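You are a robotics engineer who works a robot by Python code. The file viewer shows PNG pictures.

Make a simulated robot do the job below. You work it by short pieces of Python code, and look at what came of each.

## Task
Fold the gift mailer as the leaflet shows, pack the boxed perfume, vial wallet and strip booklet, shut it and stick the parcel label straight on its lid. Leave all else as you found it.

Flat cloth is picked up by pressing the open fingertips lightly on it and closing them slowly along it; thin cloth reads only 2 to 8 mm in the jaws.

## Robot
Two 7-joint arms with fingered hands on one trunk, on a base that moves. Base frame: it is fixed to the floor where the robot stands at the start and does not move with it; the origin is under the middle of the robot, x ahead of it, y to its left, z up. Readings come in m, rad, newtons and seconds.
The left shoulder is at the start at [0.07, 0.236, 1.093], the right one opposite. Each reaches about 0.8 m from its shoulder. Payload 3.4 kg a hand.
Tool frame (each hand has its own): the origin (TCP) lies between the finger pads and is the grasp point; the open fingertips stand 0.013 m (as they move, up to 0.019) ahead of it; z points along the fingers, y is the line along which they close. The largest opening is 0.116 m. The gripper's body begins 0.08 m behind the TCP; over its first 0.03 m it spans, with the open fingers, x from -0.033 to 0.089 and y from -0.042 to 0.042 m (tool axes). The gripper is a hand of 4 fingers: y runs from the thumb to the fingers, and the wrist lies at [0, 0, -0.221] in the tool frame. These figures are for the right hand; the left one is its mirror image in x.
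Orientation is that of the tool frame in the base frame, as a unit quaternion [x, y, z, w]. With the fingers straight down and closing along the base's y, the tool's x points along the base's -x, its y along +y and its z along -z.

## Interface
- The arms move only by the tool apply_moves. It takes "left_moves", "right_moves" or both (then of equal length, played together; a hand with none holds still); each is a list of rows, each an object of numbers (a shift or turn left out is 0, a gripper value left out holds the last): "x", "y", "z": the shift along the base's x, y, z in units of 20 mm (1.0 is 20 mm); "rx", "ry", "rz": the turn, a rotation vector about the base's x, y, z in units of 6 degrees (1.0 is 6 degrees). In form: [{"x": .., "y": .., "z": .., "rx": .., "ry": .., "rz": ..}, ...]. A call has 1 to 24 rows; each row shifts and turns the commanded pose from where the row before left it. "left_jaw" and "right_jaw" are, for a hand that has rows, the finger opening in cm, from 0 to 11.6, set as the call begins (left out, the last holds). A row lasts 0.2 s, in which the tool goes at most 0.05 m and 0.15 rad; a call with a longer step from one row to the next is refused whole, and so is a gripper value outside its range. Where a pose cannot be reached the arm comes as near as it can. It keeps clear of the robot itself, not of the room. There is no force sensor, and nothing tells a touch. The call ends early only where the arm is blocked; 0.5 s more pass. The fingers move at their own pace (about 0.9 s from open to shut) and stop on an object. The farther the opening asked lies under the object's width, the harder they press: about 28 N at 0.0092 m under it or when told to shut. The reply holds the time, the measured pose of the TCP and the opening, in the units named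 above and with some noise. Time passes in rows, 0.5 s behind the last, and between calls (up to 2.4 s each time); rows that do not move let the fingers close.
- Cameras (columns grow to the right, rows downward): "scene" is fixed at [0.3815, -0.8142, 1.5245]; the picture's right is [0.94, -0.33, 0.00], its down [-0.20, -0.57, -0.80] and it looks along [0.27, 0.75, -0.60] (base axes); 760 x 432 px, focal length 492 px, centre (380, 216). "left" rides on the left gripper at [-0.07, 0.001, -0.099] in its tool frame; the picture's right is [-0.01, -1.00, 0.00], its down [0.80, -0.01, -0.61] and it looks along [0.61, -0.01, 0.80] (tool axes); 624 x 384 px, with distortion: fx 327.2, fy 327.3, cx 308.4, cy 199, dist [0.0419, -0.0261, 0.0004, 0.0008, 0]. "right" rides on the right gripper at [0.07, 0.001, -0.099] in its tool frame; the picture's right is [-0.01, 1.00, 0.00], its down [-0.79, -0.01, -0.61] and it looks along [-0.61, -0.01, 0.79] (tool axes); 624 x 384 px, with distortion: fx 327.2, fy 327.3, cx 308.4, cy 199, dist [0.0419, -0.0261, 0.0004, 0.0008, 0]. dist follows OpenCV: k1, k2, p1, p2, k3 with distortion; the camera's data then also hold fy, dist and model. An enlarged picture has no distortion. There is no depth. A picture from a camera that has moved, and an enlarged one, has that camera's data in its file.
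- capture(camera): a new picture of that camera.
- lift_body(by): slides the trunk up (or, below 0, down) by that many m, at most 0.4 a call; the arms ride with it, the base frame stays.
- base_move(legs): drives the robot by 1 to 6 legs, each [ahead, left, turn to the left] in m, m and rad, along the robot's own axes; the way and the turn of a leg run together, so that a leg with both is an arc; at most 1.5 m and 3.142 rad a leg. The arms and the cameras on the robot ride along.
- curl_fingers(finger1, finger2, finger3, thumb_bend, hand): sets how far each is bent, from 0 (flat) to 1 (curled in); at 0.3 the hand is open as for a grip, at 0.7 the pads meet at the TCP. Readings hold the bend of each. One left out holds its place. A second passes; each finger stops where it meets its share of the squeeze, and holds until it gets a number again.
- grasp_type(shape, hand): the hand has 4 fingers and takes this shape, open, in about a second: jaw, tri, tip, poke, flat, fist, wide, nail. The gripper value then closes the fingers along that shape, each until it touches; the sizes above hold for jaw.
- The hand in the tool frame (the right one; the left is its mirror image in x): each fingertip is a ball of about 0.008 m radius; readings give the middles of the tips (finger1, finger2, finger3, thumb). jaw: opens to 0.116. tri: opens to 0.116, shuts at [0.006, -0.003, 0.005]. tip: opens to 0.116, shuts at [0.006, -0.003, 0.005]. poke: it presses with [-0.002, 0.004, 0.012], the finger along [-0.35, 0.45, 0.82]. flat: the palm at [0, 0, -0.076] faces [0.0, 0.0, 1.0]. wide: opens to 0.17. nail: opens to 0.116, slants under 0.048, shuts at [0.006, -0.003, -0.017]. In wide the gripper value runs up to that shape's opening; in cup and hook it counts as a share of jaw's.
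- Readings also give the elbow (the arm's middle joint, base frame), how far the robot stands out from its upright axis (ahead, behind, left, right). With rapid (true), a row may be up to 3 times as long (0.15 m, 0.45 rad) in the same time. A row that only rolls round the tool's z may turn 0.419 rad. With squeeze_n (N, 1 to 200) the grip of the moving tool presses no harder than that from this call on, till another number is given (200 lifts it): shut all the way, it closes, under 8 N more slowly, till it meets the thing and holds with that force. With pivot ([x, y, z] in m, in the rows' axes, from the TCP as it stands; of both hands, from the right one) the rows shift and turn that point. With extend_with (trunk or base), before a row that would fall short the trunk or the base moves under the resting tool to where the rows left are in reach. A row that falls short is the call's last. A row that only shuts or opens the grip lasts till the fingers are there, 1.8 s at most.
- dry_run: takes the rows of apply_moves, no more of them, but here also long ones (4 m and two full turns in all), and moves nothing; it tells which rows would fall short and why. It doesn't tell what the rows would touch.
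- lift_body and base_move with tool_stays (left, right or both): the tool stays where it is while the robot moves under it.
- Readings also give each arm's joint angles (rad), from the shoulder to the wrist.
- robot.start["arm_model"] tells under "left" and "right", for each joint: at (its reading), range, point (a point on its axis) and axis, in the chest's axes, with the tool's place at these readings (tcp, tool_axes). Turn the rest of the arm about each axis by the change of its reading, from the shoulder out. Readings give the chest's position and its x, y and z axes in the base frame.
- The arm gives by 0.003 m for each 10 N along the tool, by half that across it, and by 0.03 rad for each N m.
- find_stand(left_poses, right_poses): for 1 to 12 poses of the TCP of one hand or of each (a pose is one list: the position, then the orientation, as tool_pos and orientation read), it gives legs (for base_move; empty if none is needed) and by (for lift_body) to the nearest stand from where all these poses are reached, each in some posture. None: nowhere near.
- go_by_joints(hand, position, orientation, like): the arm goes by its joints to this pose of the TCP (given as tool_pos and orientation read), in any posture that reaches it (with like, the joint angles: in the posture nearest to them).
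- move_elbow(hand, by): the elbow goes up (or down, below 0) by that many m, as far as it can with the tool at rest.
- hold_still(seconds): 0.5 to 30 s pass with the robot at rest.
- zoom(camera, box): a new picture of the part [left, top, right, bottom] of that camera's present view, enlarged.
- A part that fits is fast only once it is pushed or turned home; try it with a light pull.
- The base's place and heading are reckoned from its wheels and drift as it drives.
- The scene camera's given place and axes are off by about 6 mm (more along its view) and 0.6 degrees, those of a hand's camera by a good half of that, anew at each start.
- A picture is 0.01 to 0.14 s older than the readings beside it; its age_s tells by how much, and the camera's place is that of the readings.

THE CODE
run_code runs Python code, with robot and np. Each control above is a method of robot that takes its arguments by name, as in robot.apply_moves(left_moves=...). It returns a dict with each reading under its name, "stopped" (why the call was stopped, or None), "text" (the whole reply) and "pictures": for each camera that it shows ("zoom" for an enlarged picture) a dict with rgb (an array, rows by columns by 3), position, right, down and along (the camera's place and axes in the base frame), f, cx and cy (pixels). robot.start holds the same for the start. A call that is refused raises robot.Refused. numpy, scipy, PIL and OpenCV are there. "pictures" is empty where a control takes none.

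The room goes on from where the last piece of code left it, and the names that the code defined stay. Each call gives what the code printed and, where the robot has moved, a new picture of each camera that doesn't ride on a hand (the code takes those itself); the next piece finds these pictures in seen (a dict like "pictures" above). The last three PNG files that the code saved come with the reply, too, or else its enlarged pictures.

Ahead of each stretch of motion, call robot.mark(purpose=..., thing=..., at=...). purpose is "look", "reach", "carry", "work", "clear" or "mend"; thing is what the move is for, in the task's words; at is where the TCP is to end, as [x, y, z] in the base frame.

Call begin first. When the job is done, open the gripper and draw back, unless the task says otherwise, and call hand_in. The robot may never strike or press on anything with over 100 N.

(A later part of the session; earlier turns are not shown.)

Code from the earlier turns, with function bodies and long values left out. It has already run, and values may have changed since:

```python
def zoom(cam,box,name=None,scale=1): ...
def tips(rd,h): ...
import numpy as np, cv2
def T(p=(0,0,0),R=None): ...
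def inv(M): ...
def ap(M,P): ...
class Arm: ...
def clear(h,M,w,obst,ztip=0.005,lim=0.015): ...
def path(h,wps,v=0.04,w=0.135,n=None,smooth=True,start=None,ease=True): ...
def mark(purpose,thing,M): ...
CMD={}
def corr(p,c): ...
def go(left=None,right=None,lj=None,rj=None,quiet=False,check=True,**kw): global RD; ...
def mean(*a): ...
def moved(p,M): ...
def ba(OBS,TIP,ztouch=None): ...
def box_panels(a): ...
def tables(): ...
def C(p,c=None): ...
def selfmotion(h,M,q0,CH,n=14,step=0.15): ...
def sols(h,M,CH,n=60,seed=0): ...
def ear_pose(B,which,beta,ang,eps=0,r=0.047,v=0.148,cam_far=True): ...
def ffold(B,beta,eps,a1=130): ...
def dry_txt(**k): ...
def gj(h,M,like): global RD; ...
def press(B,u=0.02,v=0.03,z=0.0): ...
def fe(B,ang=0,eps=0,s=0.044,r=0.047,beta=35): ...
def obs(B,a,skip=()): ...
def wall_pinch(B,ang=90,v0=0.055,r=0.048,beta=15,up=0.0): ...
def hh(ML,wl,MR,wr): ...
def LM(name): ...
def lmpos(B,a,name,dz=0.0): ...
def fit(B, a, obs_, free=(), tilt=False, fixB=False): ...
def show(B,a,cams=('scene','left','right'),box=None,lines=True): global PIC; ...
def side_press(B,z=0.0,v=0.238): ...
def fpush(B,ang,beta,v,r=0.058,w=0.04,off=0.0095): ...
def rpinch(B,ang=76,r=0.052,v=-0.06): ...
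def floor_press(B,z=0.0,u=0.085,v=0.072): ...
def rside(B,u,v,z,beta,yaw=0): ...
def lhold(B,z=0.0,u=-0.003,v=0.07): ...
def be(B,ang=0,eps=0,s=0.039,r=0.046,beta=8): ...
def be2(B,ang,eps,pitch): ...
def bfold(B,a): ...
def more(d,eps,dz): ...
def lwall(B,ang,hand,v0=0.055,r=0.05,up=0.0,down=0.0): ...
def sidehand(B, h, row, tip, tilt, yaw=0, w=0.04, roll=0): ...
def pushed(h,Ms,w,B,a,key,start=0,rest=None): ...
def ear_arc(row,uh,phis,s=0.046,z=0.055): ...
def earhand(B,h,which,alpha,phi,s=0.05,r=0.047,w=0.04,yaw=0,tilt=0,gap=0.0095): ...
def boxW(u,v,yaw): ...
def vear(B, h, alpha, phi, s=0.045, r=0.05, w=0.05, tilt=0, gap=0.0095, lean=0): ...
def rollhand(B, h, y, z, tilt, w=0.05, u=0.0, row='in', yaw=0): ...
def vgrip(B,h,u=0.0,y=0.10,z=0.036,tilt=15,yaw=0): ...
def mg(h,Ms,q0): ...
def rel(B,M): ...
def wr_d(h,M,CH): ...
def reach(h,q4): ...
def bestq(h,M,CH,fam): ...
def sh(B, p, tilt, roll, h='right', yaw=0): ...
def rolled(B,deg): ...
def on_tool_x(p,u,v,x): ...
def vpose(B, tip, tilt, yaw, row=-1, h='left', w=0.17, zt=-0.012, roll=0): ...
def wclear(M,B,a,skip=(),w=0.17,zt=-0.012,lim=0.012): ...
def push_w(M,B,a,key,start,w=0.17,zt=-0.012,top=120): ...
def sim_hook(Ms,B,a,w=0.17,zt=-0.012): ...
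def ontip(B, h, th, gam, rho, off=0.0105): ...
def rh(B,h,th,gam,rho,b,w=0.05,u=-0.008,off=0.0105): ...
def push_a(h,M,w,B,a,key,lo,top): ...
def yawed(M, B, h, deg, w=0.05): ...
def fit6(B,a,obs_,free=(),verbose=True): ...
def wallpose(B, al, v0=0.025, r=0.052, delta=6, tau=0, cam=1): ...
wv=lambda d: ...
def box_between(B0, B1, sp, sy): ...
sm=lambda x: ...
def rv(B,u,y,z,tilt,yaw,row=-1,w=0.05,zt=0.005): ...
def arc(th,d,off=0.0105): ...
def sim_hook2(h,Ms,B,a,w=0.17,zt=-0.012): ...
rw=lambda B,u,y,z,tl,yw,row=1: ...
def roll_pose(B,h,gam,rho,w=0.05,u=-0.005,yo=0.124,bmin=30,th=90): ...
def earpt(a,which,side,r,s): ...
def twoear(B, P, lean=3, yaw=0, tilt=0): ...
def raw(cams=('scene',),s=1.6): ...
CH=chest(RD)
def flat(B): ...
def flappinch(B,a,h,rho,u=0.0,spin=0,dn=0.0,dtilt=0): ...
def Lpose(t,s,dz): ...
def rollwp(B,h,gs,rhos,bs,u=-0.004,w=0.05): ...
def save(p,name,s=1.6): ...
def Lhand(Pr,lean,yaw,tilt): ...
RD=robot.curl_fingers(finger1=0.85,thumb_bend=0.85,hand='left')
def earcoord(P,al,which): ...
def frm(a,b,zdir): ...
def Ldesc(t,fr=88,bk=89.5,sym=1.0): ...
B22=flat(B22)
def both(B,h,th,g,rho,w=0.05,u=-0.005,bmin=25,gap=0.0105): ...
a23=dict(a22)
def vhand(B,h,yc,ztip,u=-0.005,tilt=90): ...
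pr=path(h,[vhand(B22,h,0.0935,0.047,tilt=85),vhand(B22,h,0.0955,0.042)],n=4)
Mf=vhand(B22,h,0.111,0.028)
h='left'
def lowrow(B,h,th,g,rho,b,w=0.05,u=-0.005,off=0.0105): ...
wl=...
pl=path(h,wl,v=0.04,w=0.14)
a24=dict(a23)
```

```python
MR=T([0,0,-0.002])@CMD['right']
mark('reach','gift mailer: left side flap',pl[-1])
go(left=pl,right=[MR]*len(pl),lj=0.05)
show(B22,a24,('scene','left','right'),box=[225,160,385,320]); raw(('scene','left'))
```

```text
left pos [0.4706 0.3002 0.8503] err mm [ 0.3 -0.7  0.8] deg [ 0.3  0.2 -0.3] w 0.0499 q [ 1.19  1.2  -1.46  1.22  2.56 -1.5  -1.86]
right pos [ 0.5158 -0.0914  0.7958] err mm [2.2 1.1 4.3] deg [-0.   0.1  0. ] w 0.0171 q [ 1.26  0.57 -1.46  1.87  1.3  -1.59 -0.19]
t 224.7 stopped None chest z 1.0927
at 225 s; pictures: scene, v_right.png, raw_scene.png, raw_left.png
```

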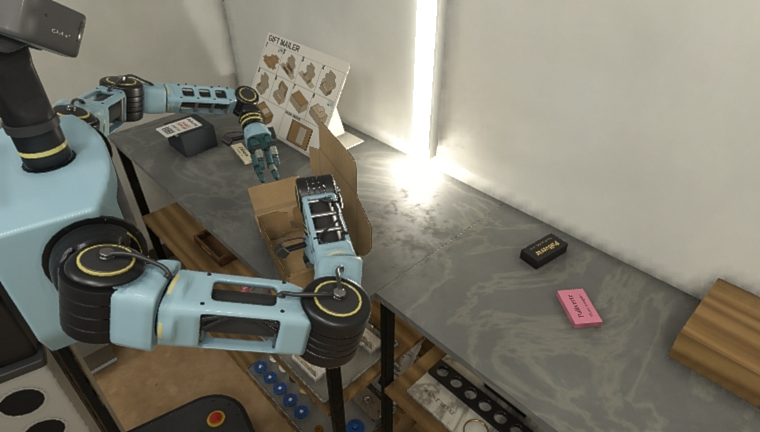

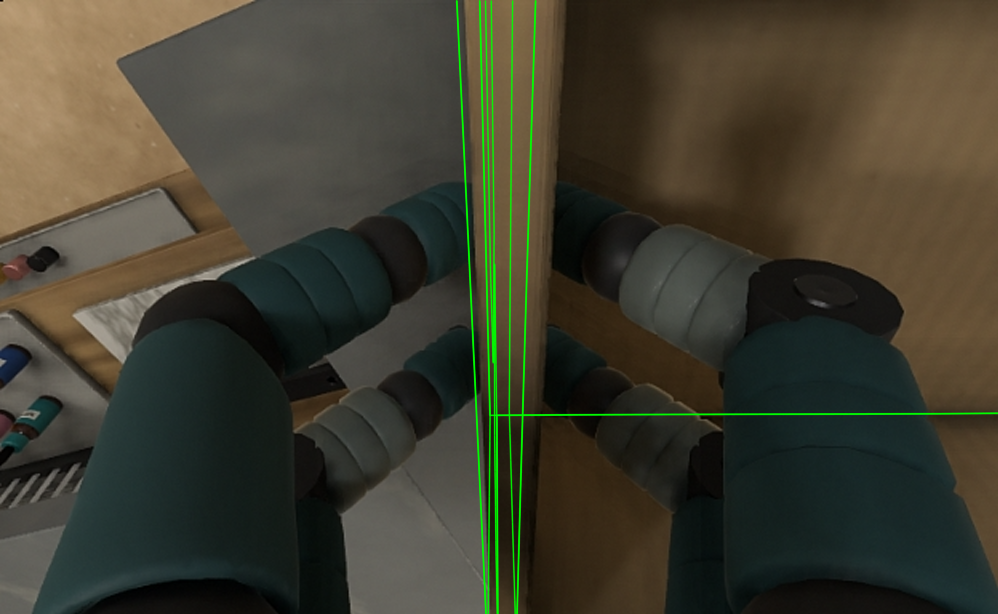

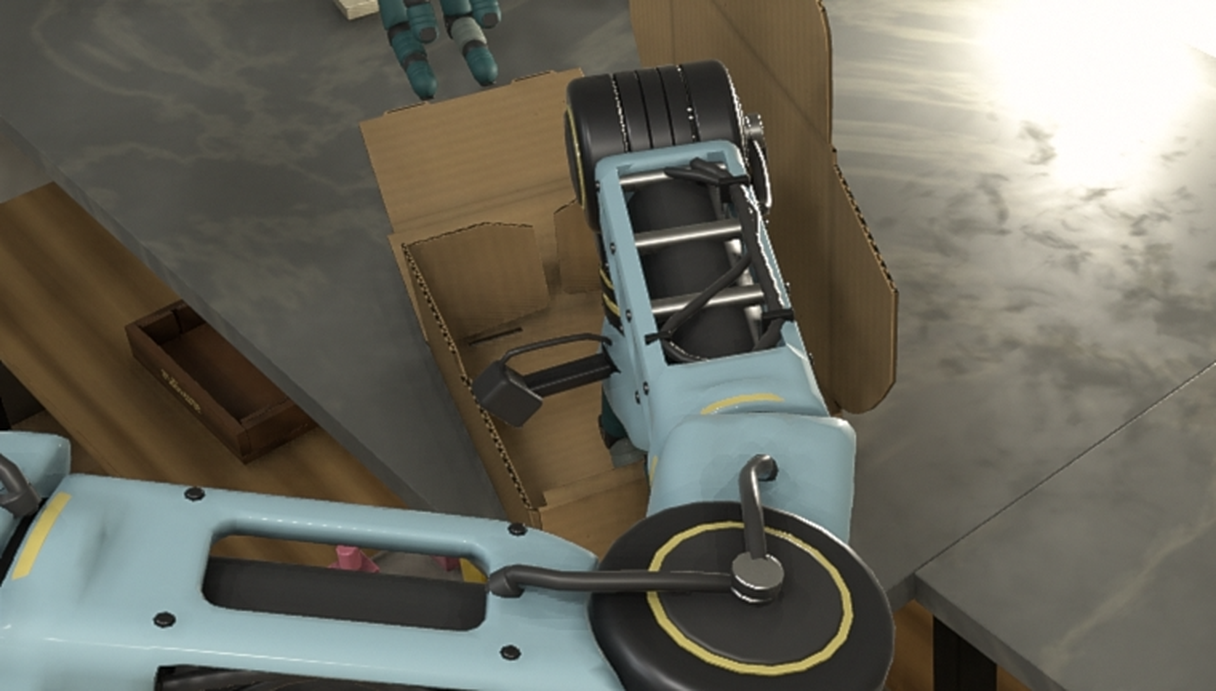

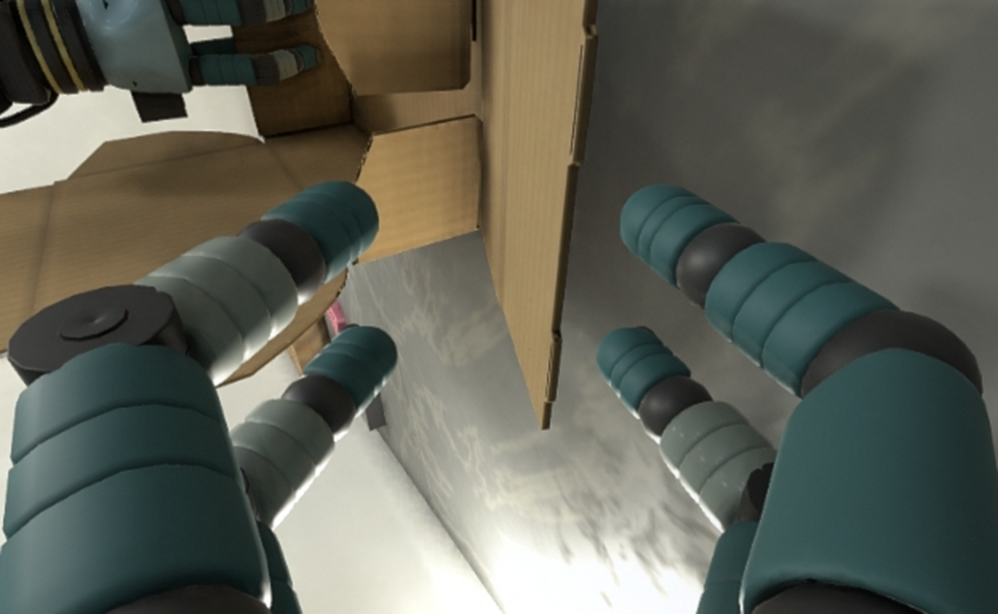

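```python
S,L=PIC['scene'],PIC['left']
ob=[(S,1.6,'frontTopL',(405,246)),(S,1.6,'frontTopR',(533,512)),(S,1.6,'wingAR',(897,292)),(S,1.6,'lidTopR',(833,151)),(S,1.6,'inFL',(360,124)),(S,1.6,'inBL',(582,69)),(S,1.6,'outFL',(388,236)),(S,1.6,'feAL',(531,226)),(S,1.6,'feLowL',(548,306)),(S,1.6,'beAL',(555,214)),(S,1.6,'slotFL',(494,336)),
    (L,1.6,'inBL',(546,428)),(L,1.6,'floorBL',(481,229)),(L,1.6,'backTopL',(353,263)),(L,1.6,'beAL',(372,135)),(L,1.6,'beLowL',(476,117)),(L,1.6,'feAL',(354,95))]
B25,a25=fit(B22,a24,ob,free=('front','back','feL','beL','outL','inL')); B25=flat(B25)
show(B25,a25,('scene','left'),box=[225,160,385,320])
z_=zoom('left',[110,0,270,100]); save(z_,'z1.png')
```

```text
box W [-0.1327  0.0162  0.7605] yaw -14.9 tilt [ 0. -0.] {'front': 86.0, 'back': 88.4, 'lid': 0.0, 'beR': 90.0, 'inR': 180.0, 'feR': 90.0, 'feL': 87.7, 'beL': 79.4, 'outL': 23.1, 'inL': -3.8, 'outR': 90.0}
resid mm {'frontTopL': 1.3, 'frontTopR': 1.8, 'wingAR': 0.5, 'lidTopR': 0.6, 'inFL': 0.4, 'inBL': 0.9, 'outFL': 0.8, 'feAL': 2.2, 'feLowL': 2.4, 'beAL': 0.6, 'slotFL': 1.7, 'floorBL': 0.9, 'backTopL': 0.6, 'beLowL': 1.7}
at 225 s; pictures: v_scene.png, v_left.png, z1.png
```

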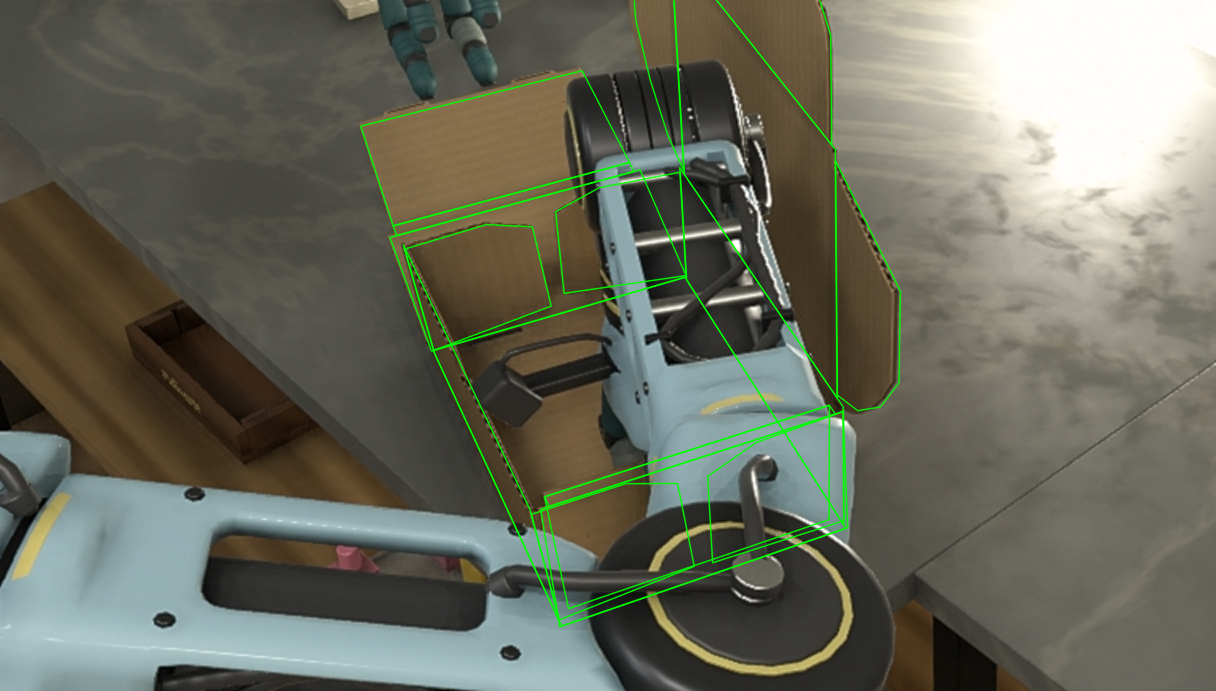

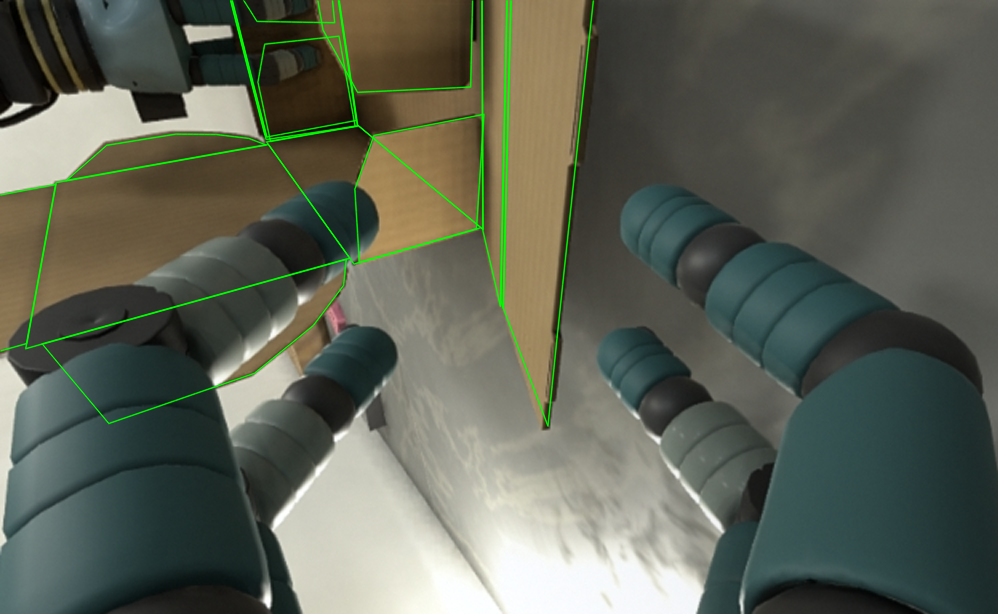

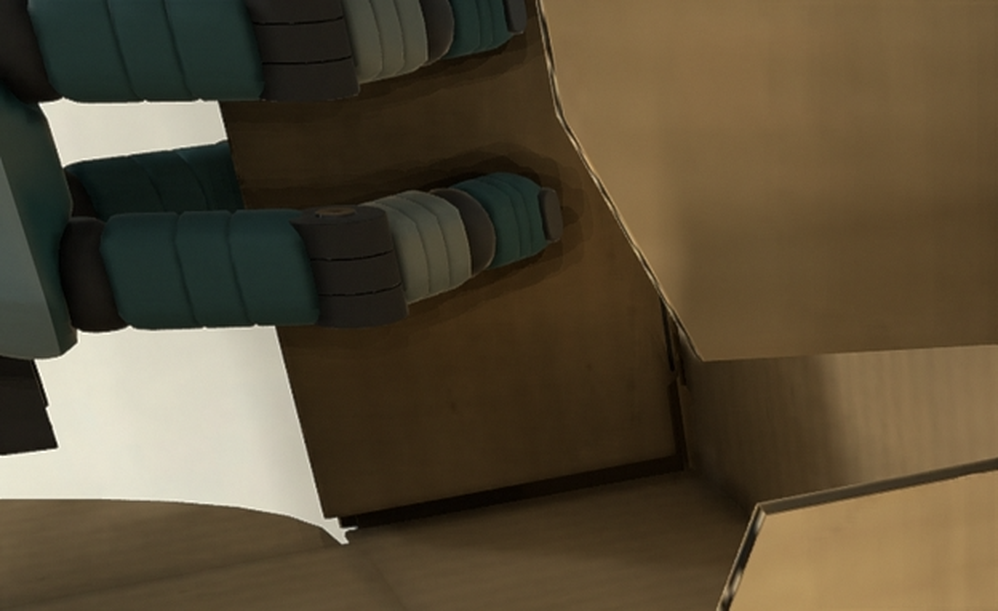

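```python
h='left'
p1=[(20,-3.8,0.085,30,0.015),(21,-3.8,0.064,29,0.0125),(30,-2,0.062,26,0.0105),(45,-1,0.058,19,0.0105),(60,0,0.052,10,0.0105),(74,0,0.045,1,0.0105),(84,0,0.038,-7,0.0105),(88,0,0.028,-9,0.0105),(88,0,0.012,-9,0.0105),(88,0,0.0,-7,0.0105)]
wl=[lowrow(B25,h,th,g,rho,b,off=off) for th,g,rho,b,off in p1]
for (th,g,rho,b,off),M in zip(p1,wl):
    print(th,np.round(ap(inv(B25),M[:3,3]),3),clear(h,M,0.05,{**obs(B25,{**a25,'outL':max(th,23),'inL':g}),**tables()},lim=0.012),round(wr_d(h,M,CH),3))
p2=[(89.5,6,.064),(90.3,20,.060),(90.3,35,.055),(90.3,50,.050),(90.3,65,.046),(90.3,80,.043),(90.3,95,.042),(90.3,110,.043)]
w2=[]
for th,g,rho in p2:
    M,b,f,zo=both(B25,h,th,g,rho,bmin=0); w2.append(M)
    print(g,round(b),round(zo,3),np.round(ap(inv(B25),M[:3,3]),3),clear(h,M,0.05,{**obs(B25,{**a25,'outL':th,'inL':g,'beL':90,'feL':90}),**tables()},lim=0.008),round(wr_d(h,M,CH),3),hh(M,0.05,CMD['right'],0.01))
m_,qs=mg(h,wl+w2,np.array(RD['left_joint angles'])); print(m_); print(np.round(qs,2))
```

```text
20 [-0.005  0.268  0.071] [] 0.505
21 [-0.005  0.247  0.07 ] [('inL', 'f+1-1_2', 8)] 0.495
30 [-0.005  0.238  0.096] [('inL', 'f+1-1_2', 1)] 0.488
45 [-0.005  0.218  0.127] [('inL', 'f+1-1_2', 1)] 0.481
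60 [-0.005  0.191  0.148] [('inL', 'f+1-1_2', 1)] 0.475
74 [-0.005  0.165  0.157] [('inL', 'f+1-1_2', 1)] 0.472
84 [-0.005  0.147  0.155] [('inL', 'f+1-1_2', 1)] 0.476
88 [-0.005  0.139  0.146] [('inL', 'f+1-1_2', 1)] 0.48
88 [-0.005  0.139  0.13 ] [('spL', 'f+1-1_2', 7), ('inL', 'f+1-1_2', 1)] 0.488
88 [-0.005  0.137  0.118] [('feL', 'f-1-1_2', 10), ('beL', 'f+1-1_2', 9), ('outL', 'f+1-1_2', 3), ('spL', 'f+1-1_2', 1), ('inL', 'f+1-1_2', 1)] 0.489
6 6 0.086 [-0.005  0.127  0.119] [('outL', 'f+1-1_2', 3), ('spL', 'f+1-1_2', 1), ('inL', 'f+1+1_2', 1)] 0.463 (182, 'f-1-1_2', 'f+1+1_0')
20 20 0.085 [-0.005  0.118  0.117] [('outL', 'f+1-1_2', 2), ('spL', 'f+1-1_2', 2), ('inL', 'f+1+1_2', 1)] 0.435 (166, 'f-1+1_2', 'body')
35 33 0.082 [-0.005  0.111  0.112] [('feL', 'f-1-1_2', 7), ('outL', 'f-1-1_2', 1), ('spL', 'f+1-1_2', 1), ('inL', 'f+1+1_2', 1)] 0.414 (153, 'f-1+1_2', 'body')
50 44 0.078 [-0.005  0.106  0.106] [('feL', 'f-1-1_2', 5), ('beL', 'f+1-1_2', 7), ('outL', 'f-1-1_2', 1), ('spL', 'f-1-1_2', 2), ('inL', 'f+1+1_2', 1)] 0.4 (143, 'f-1+1_2', 'body')
65 52 0.074 [-0.005  0.102  0.098] [('feL', 'f-1-1_2', 3), ('beL', 'f+1-1_2', 4), ('outL', 'f+1-1_2', 1), ('spL', 'f+1-1_2', 4), ('inL', 'f+1+1_2', 1)] 0.391 (135, 'f-1+1_2', 'f+1+1_0')
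80 58 0.067 [-0.005  0.1    0.089] [('feL', 'f-1-1_2', 3), ('beL', 'f+1-1_2', 3), ('outL', 'f+1-1_2', 1), ('inL', 'f+1+1_2', 1)] 0.387 (128, 'f-1+1_2', 'f+1+1_0')
95 63 0.061 [-0.005  0.098  0.08 ] [('feL', 'f-1-1_2', 3), ('beL', 'f+1-1_2', 3), ('outL', 'f+1-1_2', 1), ('inL', 'f+1+1_2', 1)] 0.385 (123, 'f-1+1_2', 'f+1+1_0')
110 66 0.052 [-0.005  0.097  0.07 ] [('feL', 'f-1-1_2', 3), ('beL', 'f+1-1_2', 3), ('outL', 'f-1-1_2', 1), ('inL', 'f+1+1_2', 1)] 0.384 (120, 'f-1+1_2', 'f+1+1_0')
['j6:0.39', 'j6:0.38', 'j6:0.35', 'j6:0.33', 'j6:0.32', 'j6:0.32', 'j6:0.30', 'j6:0.30', 'j6:0.29', 'j6:0.30', 'j6:0.41', 'j6:0.52', 'j6:0.61', 'j6:0.66', 'j4:0.65', 'j4:0.63', 'j4:0.62', 'j4:0.62']
[[ 0.61  1.04 -0.62  1.23  2.19 -1.62 -1.71]
 [ 0.5   0.97 -0.46  1.29  2.1  -1.63 -1.64]
 [ 0.48  0.96 -0.39  1.34  2.13 -1.65 -1.58]
 [ 0.44  0.9  -0.28  1.38  2.18 -1.68 -1.5 ]
 [ 0.37  0.78 -0.16  1.42  2.21 -1.69 -1.43]
 [ 0.32  0.64 -0.08  1.44  2.22 -1.69 -1.41]
 [ 0.29  0.52 -0.03  1.41  2.23 -1.7  -1.42]
 [ 0.27  0.49 -0.04  1.39  2.22 -1.71 -1.45]
 [ 0.27  0.48 -0.06  1.34  2.22 -1.72 -1.5 ]
 [ 0.28  0.5  -0.09  1.33  2.2  -1.71 -1.53]
 [ 0.29  0.62 -0.16  1.49  2.12 -1.6  -1.45]
 [ 0.36  0.77 -0.3   1.64  2.02 -1.48 -1.33]
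 [ 0.5   0.89 -0.48  1.75  1.93 -1.4  -1.2 ]
 [ 0.68  0.96 -0.7   1.82  1.85 -1.35 -1.08]
 [ 0.86  0.99 -0.9   1.86  1.78 -1.33 -0.98]
 [ 1.    0.99 -1.06  1.88  1.72 -1.32 -0.9 ]
 [ 1.1   0.97 -1.18  1.89  1.67 -1.32 -0.84]
 [ 1.15  0.95 -1.26  1.89  1.62 -1.32 -0.8 ]]
at 225 s; pictures: none, as the robot has not moved
```

```python
pl=path(h,wl,v=0.021,w=0.09); print(len(pl))
mark('work','gift mailer: raise the left side wall',pl[-1])
go(left=pl)
a26=dict(a25); a26.update(outL=88,inL=0,beL=88,feL=90)
show(B25,a26,('scene','left','right'),box=[225,130,405,320])
print(RD['left_elbow'])
```

```text
13
left pos [0.4865 0.1575 0.8797] err mm [ 1.  -0.4  0.7] deg [-0.2 -0.2 -0.3] w 0.049 q [ 0.5   0.9  -0.75  1.35  2.75 -1.46 -1.83]
t 227.9 stopped None chest z 1.0926
[0.1675, 0.3619, 0.9407]
at 228 s; pictures: scene, v_scene.png, v_left.png, v_right.png
```

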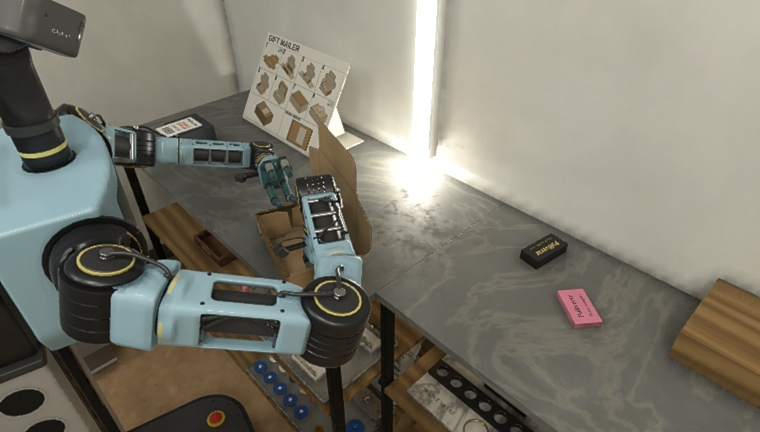

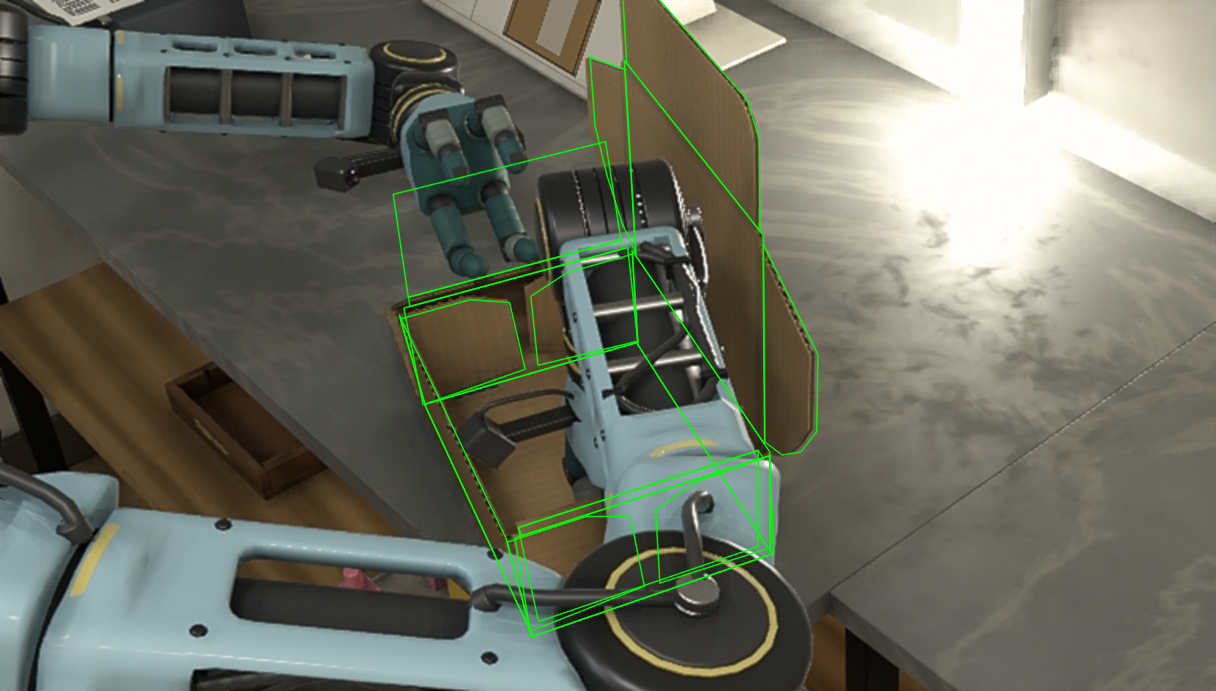

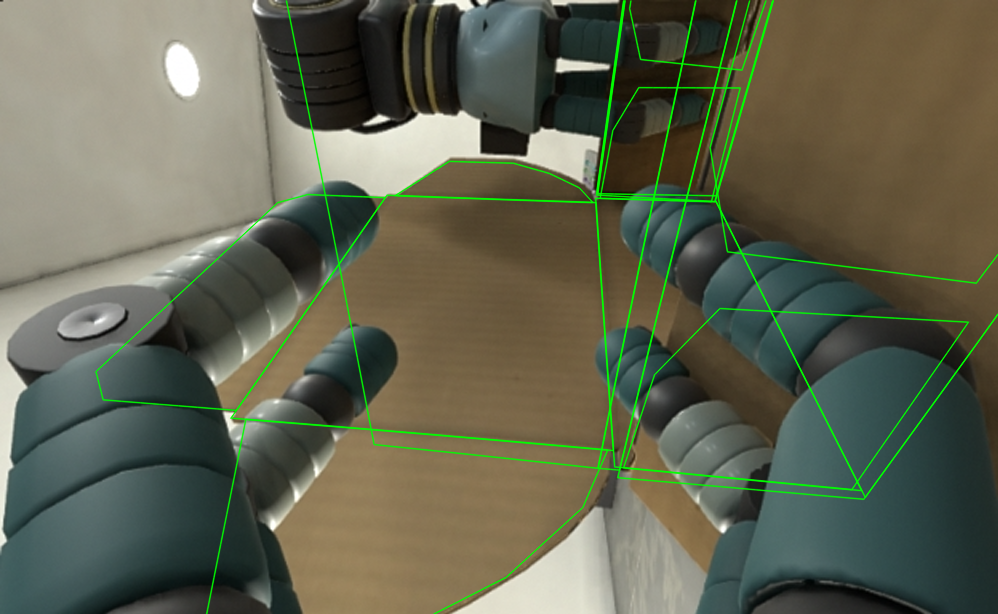

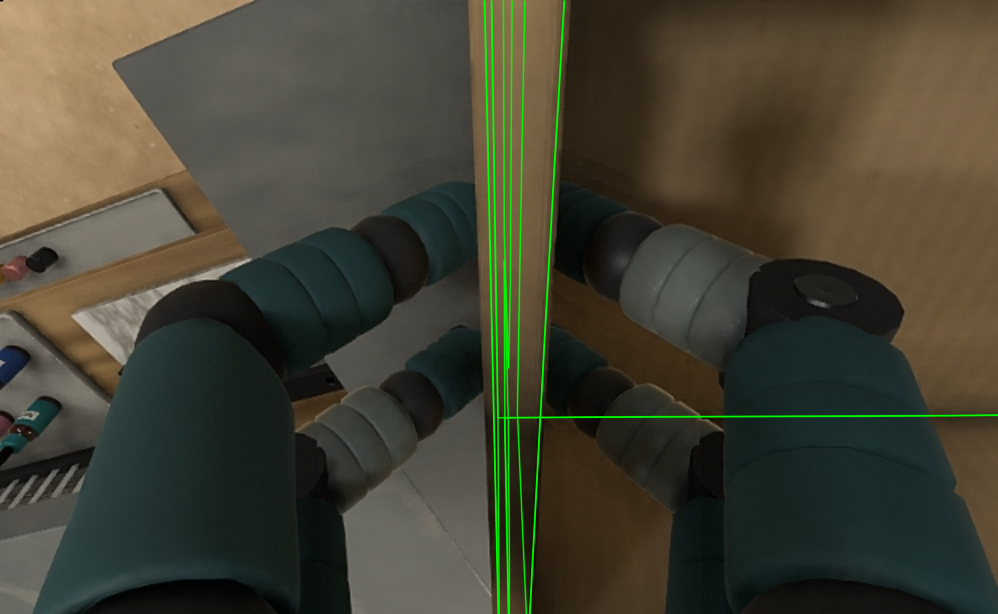

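```python
z_=zoom('scene',[240,170,320,235]); save(z_,'z1.png'); raw(('left',))
z2_=zoom('left',[340,160,624,384]); save(z2_,'z2.png')
print(RD['left_fingertips']); print(np.round(ap(inv(B25),tips(RD,'left')),4))
```

```text
[[-0.0192, 0.0334, 0.005], [0.0193, 0.0337, 0.0039], [0.0191, -0.0324, 0.0053], [-0.0182, -0.0331, 0.0048]]
[[-0.0234  0.1358  0.1529]
 [ 0.0151  0.1367  0.1532]
 [ 0.0151  0.127   0.0878]
 [-0.0222  0.1276  0.0869]]
at 228 s; pictures: z1.png, raw_left.png, z2.png
```

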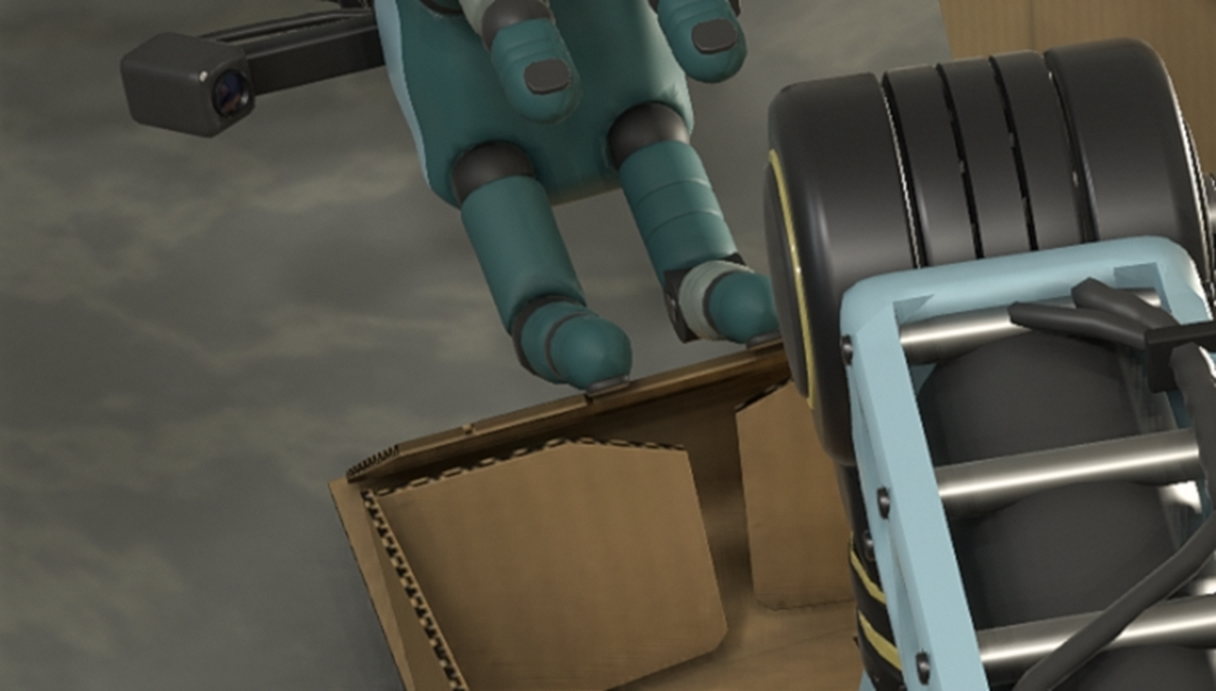

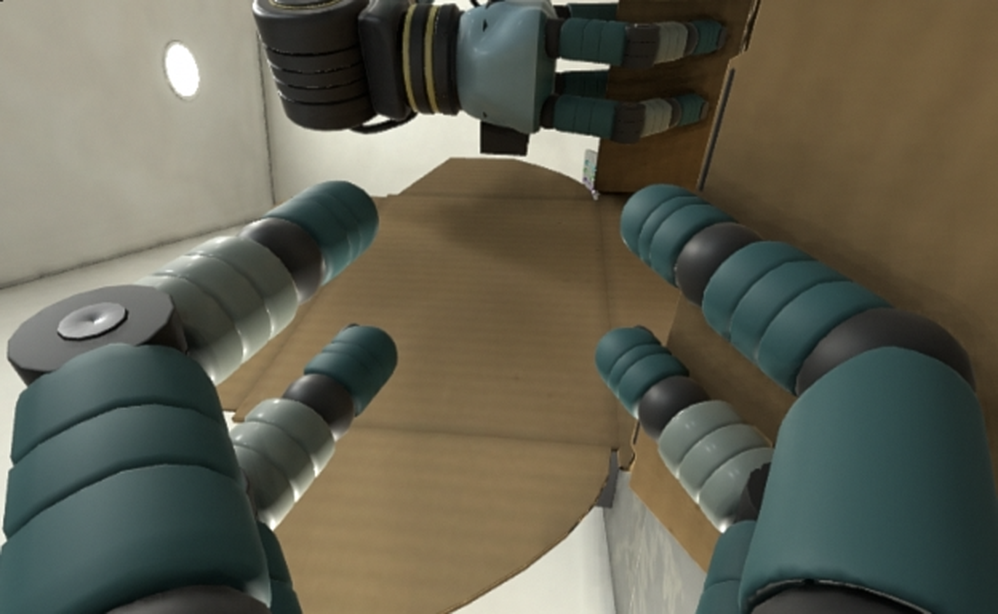

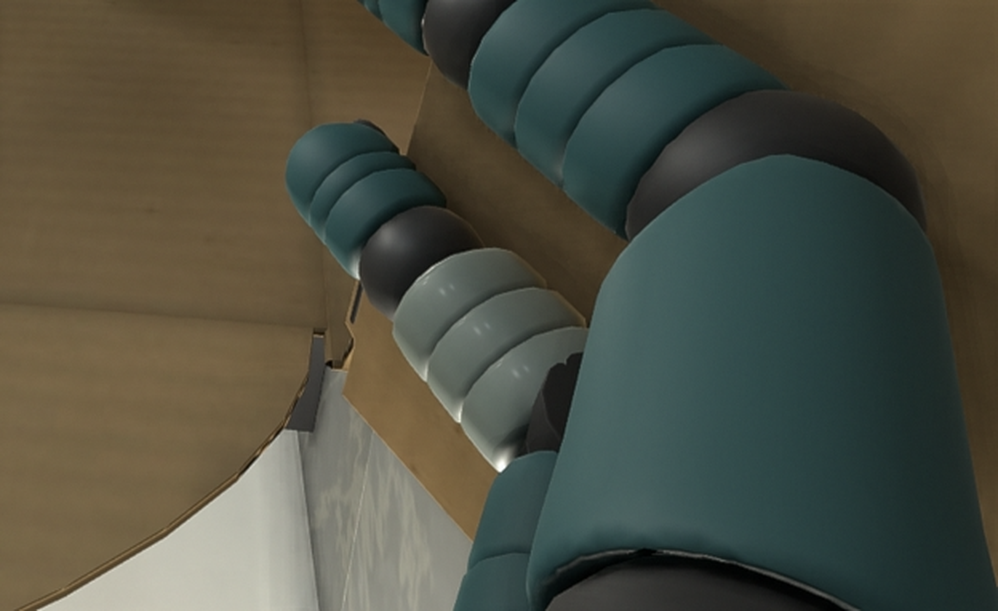

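```python
ob=[(z_,1.6,'outFL',(331,482)),(z_,1.6,'inFL',(397,450)),(z2_,1.6,'inBL',(343,394)),(z_,1.6,'frontTopL',(368,494)),(z_,1.6,'feAL',(686,450)),(z_,1.6,'feLowL',(726,645)),(z_,1.6,'beAL',(737,408)),(z_,1.6,'beLowL',(755,606)),(z2_,1.6,'backTopL',(333,368))]
_,a27=fit(B25,{**a25,'outL':28,'inL':120},ob,free=('outL','inL','front','back','feL','beL'),fixB=True)
show(B25,a27,('scene','left'),box=[240,170,320,235])
for k in ('outFL','inFL','beLowL','beAL','beBL','feLowL','feBL'): print(k,np.round(ap(inv(B25),lmpos(B25,a27,k)),4))
```

```text
box W [-0.1327  0.0162  0.7605] yaw -14.9 tilt [0. 0.] {'front': 88.3, 'back': 84.7, 'lid': 0.0, 'beR': 90.0, 'inR': 180.0, 'feR': 90.0, 'feL': 80.8, 'beL': 74.9, 'outL': 20.1, 'inL': 122.9, 'outR': 90.0}
resid mm {'outFL': 7.1, 'inFL': 4.1, 'inBL': 4.8, 'frontTopL': 5.2, 'feAL': 5.0, 'feLowL': 5.1, 'beAL': 1.8, 'beLowL': 1.4, 'backTopL': 6.0}
outFL [-0.0757  0.1879  0.0284]
inFL [-0.0686  0.1285  0.0809]
beLowL [0.0073 0.1304 0.0138]
beAL [0.0124 0.1304 0.0681]
beBL [0.0377 0.1238 0.0779]
feLowL [-0.0061  0.1231  0.0086]
feBL [-0.032   0.1193  0.0744]
at 228 s; pictures: v_scene.png, v_left.png
```

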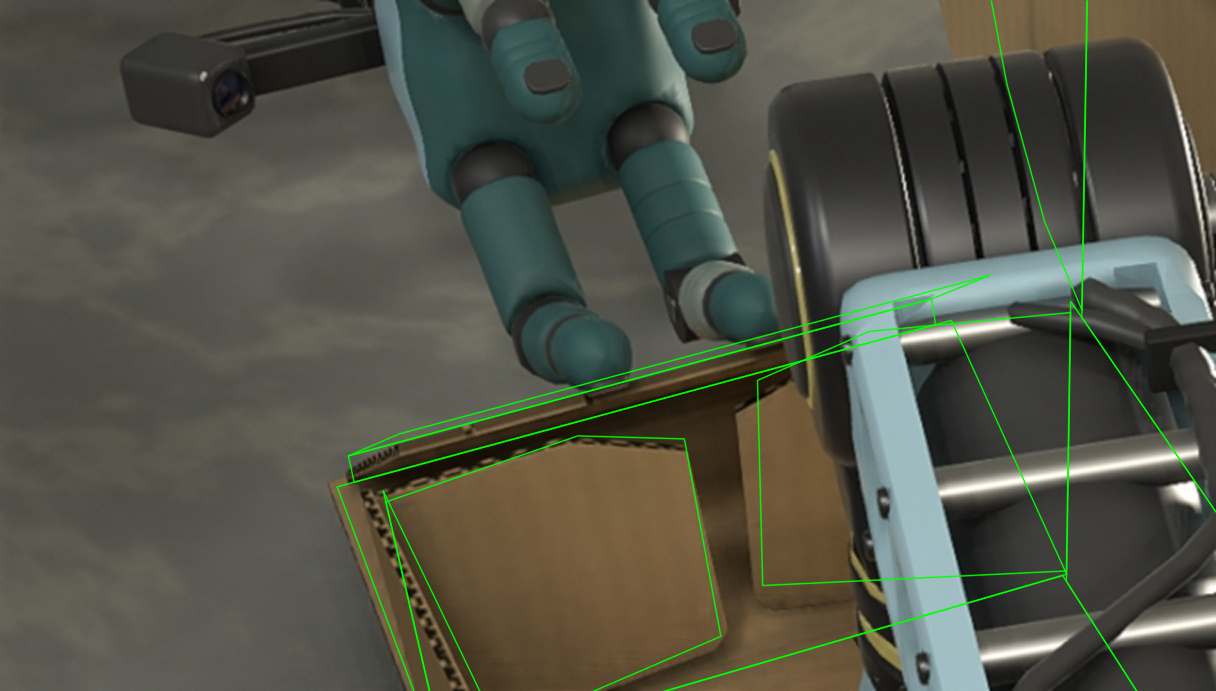

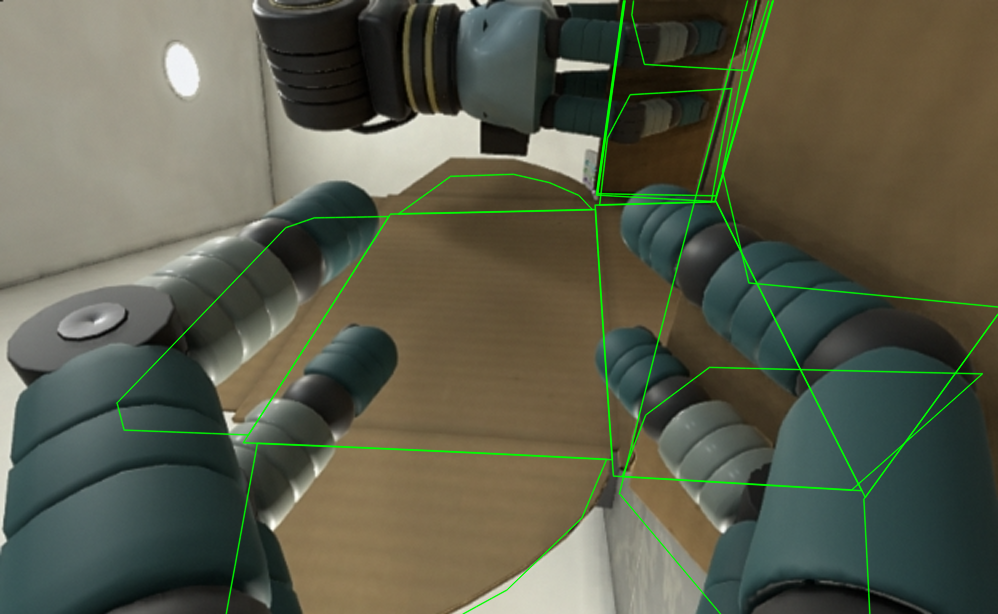

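```python
S=zoom('scene',[225,130,405,320]); L=PIC['left']; save(S,'z3.png')
ob=[(z_,1.6,'outFL',(331,482)),(z_,1.6,'inFL',(397,450)),(z2_,1.6,'inBL',(343,394)),(z_,1.6,'frontTopL',(368,494)),(z_,1.6,'feAL',(686,450)),(z_,1.6,'feLowL',(726,645)),(z_,1.6,'beAL',(737,408)),(z_,1.6,'beLowL',(755,606)),
    (L,1.6,'lidTopL',(232,415)),(L,1.6,'wingAR',(450,157)),(L,1.6,'lidBaseL',(616,449)),(L,1.6,'lidBaseR',(597,199)),(S,1.6,'wingAR',(817,352)),(S,1.6,'lidTopR',(759,234)),(S,1.6,'frontTopR',(510,540))]
B27,a27=fit6(B25,{**a25,'outL':25,'inL':120},ob,free=('outL','inL','front','back','feL','beL'))
for k in ('outFL','inFL','beLowL','beAL','beBL','feLowL','feBL'): print(k,np.round(ap(inv(B27),lmpos(B27,a27,k)),4))
show(B27,a27,('scene','left'),box=[240,170,320,235])
```

```text
box W [-0.1322  0.0148  0.0039] yaw/pitch/roll [-15.    3.   -0.3] {'front': 85.4, 'back': 91.8, 'lid': 0.0, 'beR': 90.0, 'inR': 180.0, 'feR': 90.0, 'feL': 85.9, 'beL': 68.2, 'outL': 19.3, 'inL': 126.7, 'outR': 90.0}
resid [('outFL', 2.1), ('inFL', 2.9), ('inBL', 1.1), ('frontTopL', 0.8), ('feAL', 1.1), ('feLowL', 1.5), ('beAL', 1.2), ('beLowL', 0.9), ('lidTopL', 0.7), ('wingAR', 3.1), ('lidBaseL', 0.6), ('lidBaseR', 2.5), ('wingAR', 7.1), ('lidTopR', 6.2), ('frontTopR', 2.3)]
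outFL [-0.0757  0.1883  0.0273]
inFL [-0.0686  0.1265  0.0767]
beLowL [0.0089 0.1382 0.0054]
beAL [0.0072 0.1382 0.0599]
beBL [0.0302 0.1288 0.0728]
feLowL [-0.0058  0.1169  0.0121]
feBL [-0.0353  0.1152  0.0765]
at 228 s; pictures: z3.png, v_scene.png, v_left.png
```

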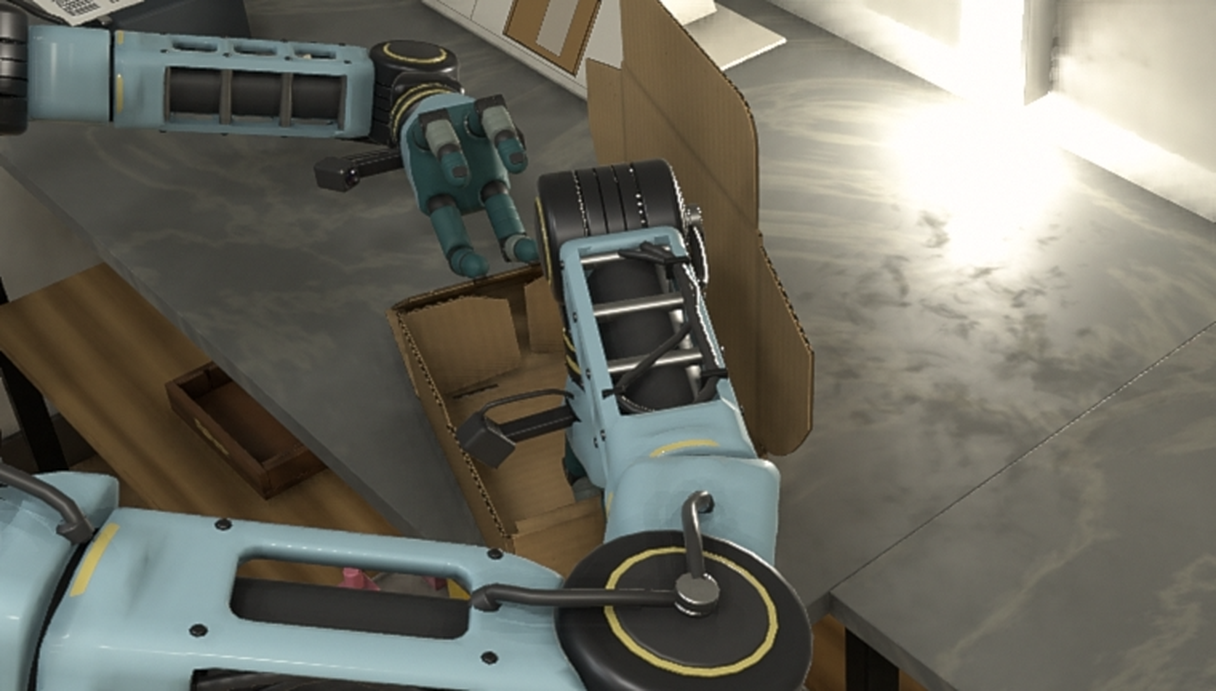

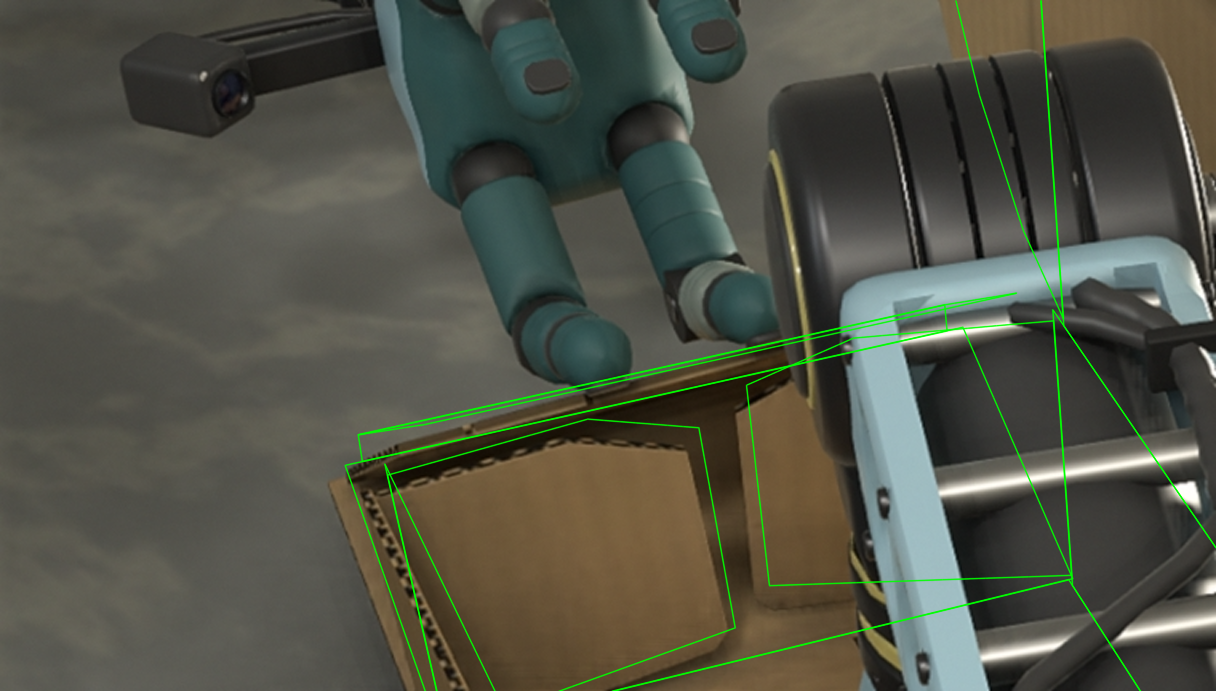

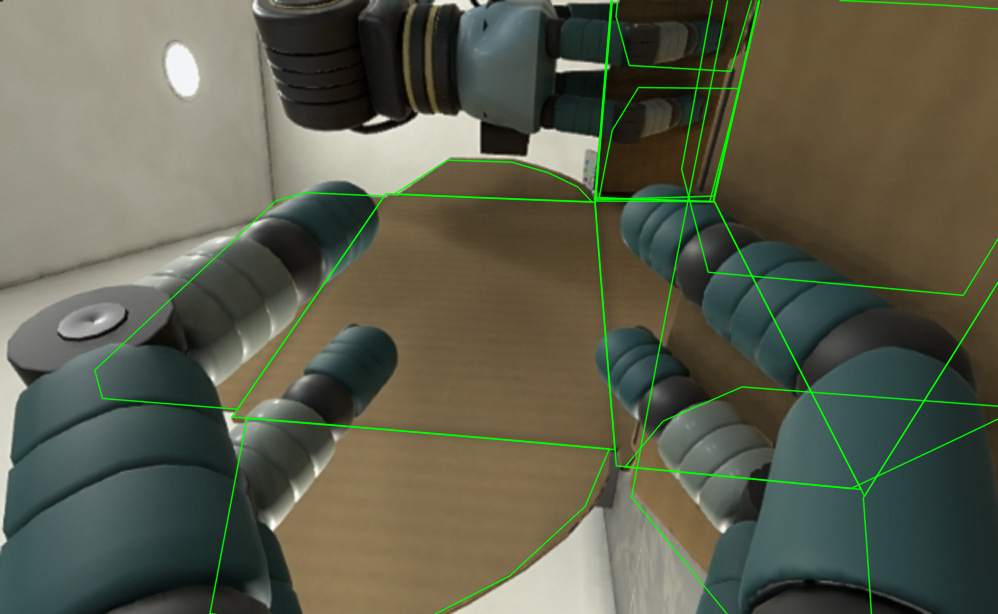

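```python
zc=C(z_,'scene'); Sc=C(S,'scene'); z2c=C(z2_,'left')
print(np.round(zc['position']-z_['position'],4))
ob=[(zc,1.6,'outFL',(331,482)),(zc,1.6,'inFL',(397,450)),(z2c,1.6,'inBL',(343,394)),(zc,1.6,'frontTopL',(368,494)),(zc,1.6,'feAL',(686,450)),(zc,1.6,'feLowL',(726,645)),(zc,1.6,'beAL',(737,408)),(zc,1.6,'beLowL',(755,606)),
    (L,1.6,'lidTopL',(232,415)),(L,1.6,'wingAR',(450,157)),(L,1.6,'lidBaseL',(616,449)),(L,1.6,'lidBaseR',(597,199)),(Sc,1.6,'wingAR',(815,352)),(Sc,1.6,'lidTopR',(759,234)),(Sc,1.6,'frontTopR',(510,540)),(Sc,1.6,'slotFL',(475,392))]
B27,a27=fit(B25,{**a25,'outL':25,'inL':120},ob,free=('outL','inL','front','back','feL','beL')); B27=flat(B27)
for k in ('outFL','inFL','beLowL','beAL','beBL','feLowL','feBL'): print(k,np.round(ap(inv(B27),lmpos(B27,a27,k)),4))
show(B27,a27,('scene','left'),box=[240,170,320,235])
```

```text
[ 0.001  -0.0074 -0.0018]
box W [-0.1341  0.0167  0.7605] yaw -14.9 tilt [0. 0.] {'front': 87.1, 'back': 88.2, 'lid': 0.0, 'beR': 90.0, 'inR': 180.0, 'feR': 90.0, 'feL': 86.9, 'beL': 77.8, 'outL': 20.3, 'inL': 124.8, 'outR': 90.0}
resid mm {'outFL': 0.7, 'inFL': 0.2, 'inBL': 0.4, 'frontTopL': 1.1, 'feAL': 1.1, 'feLowL': 0.9, 'beAL': 0.8, 'beLowL': 0.9, 'lidTopL': 1.4, 'wingAR': 1.4, 'lidBaseL': 1.2, 'lidBaseR': 0.8, 'lidTopR': 0.7, 'frontTopR': 2.3, 'slotFL': 0.8}
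outFL [-0.0757  0.1879  0.0286]
inFL [-0.0686  0.1267  0.0789]
beLowL [0.0059 0.1269 0.0097]
beAL [0.0076 0.1269 0.0642]
beBL [0.0326 0.1216 0.0755]
feLowL [-0.0055  0.1158  0.0101]
feBL [-0.0331  0.1145  0.0754]
at 228 s; pictures: v_scene.png, v_left.png
```

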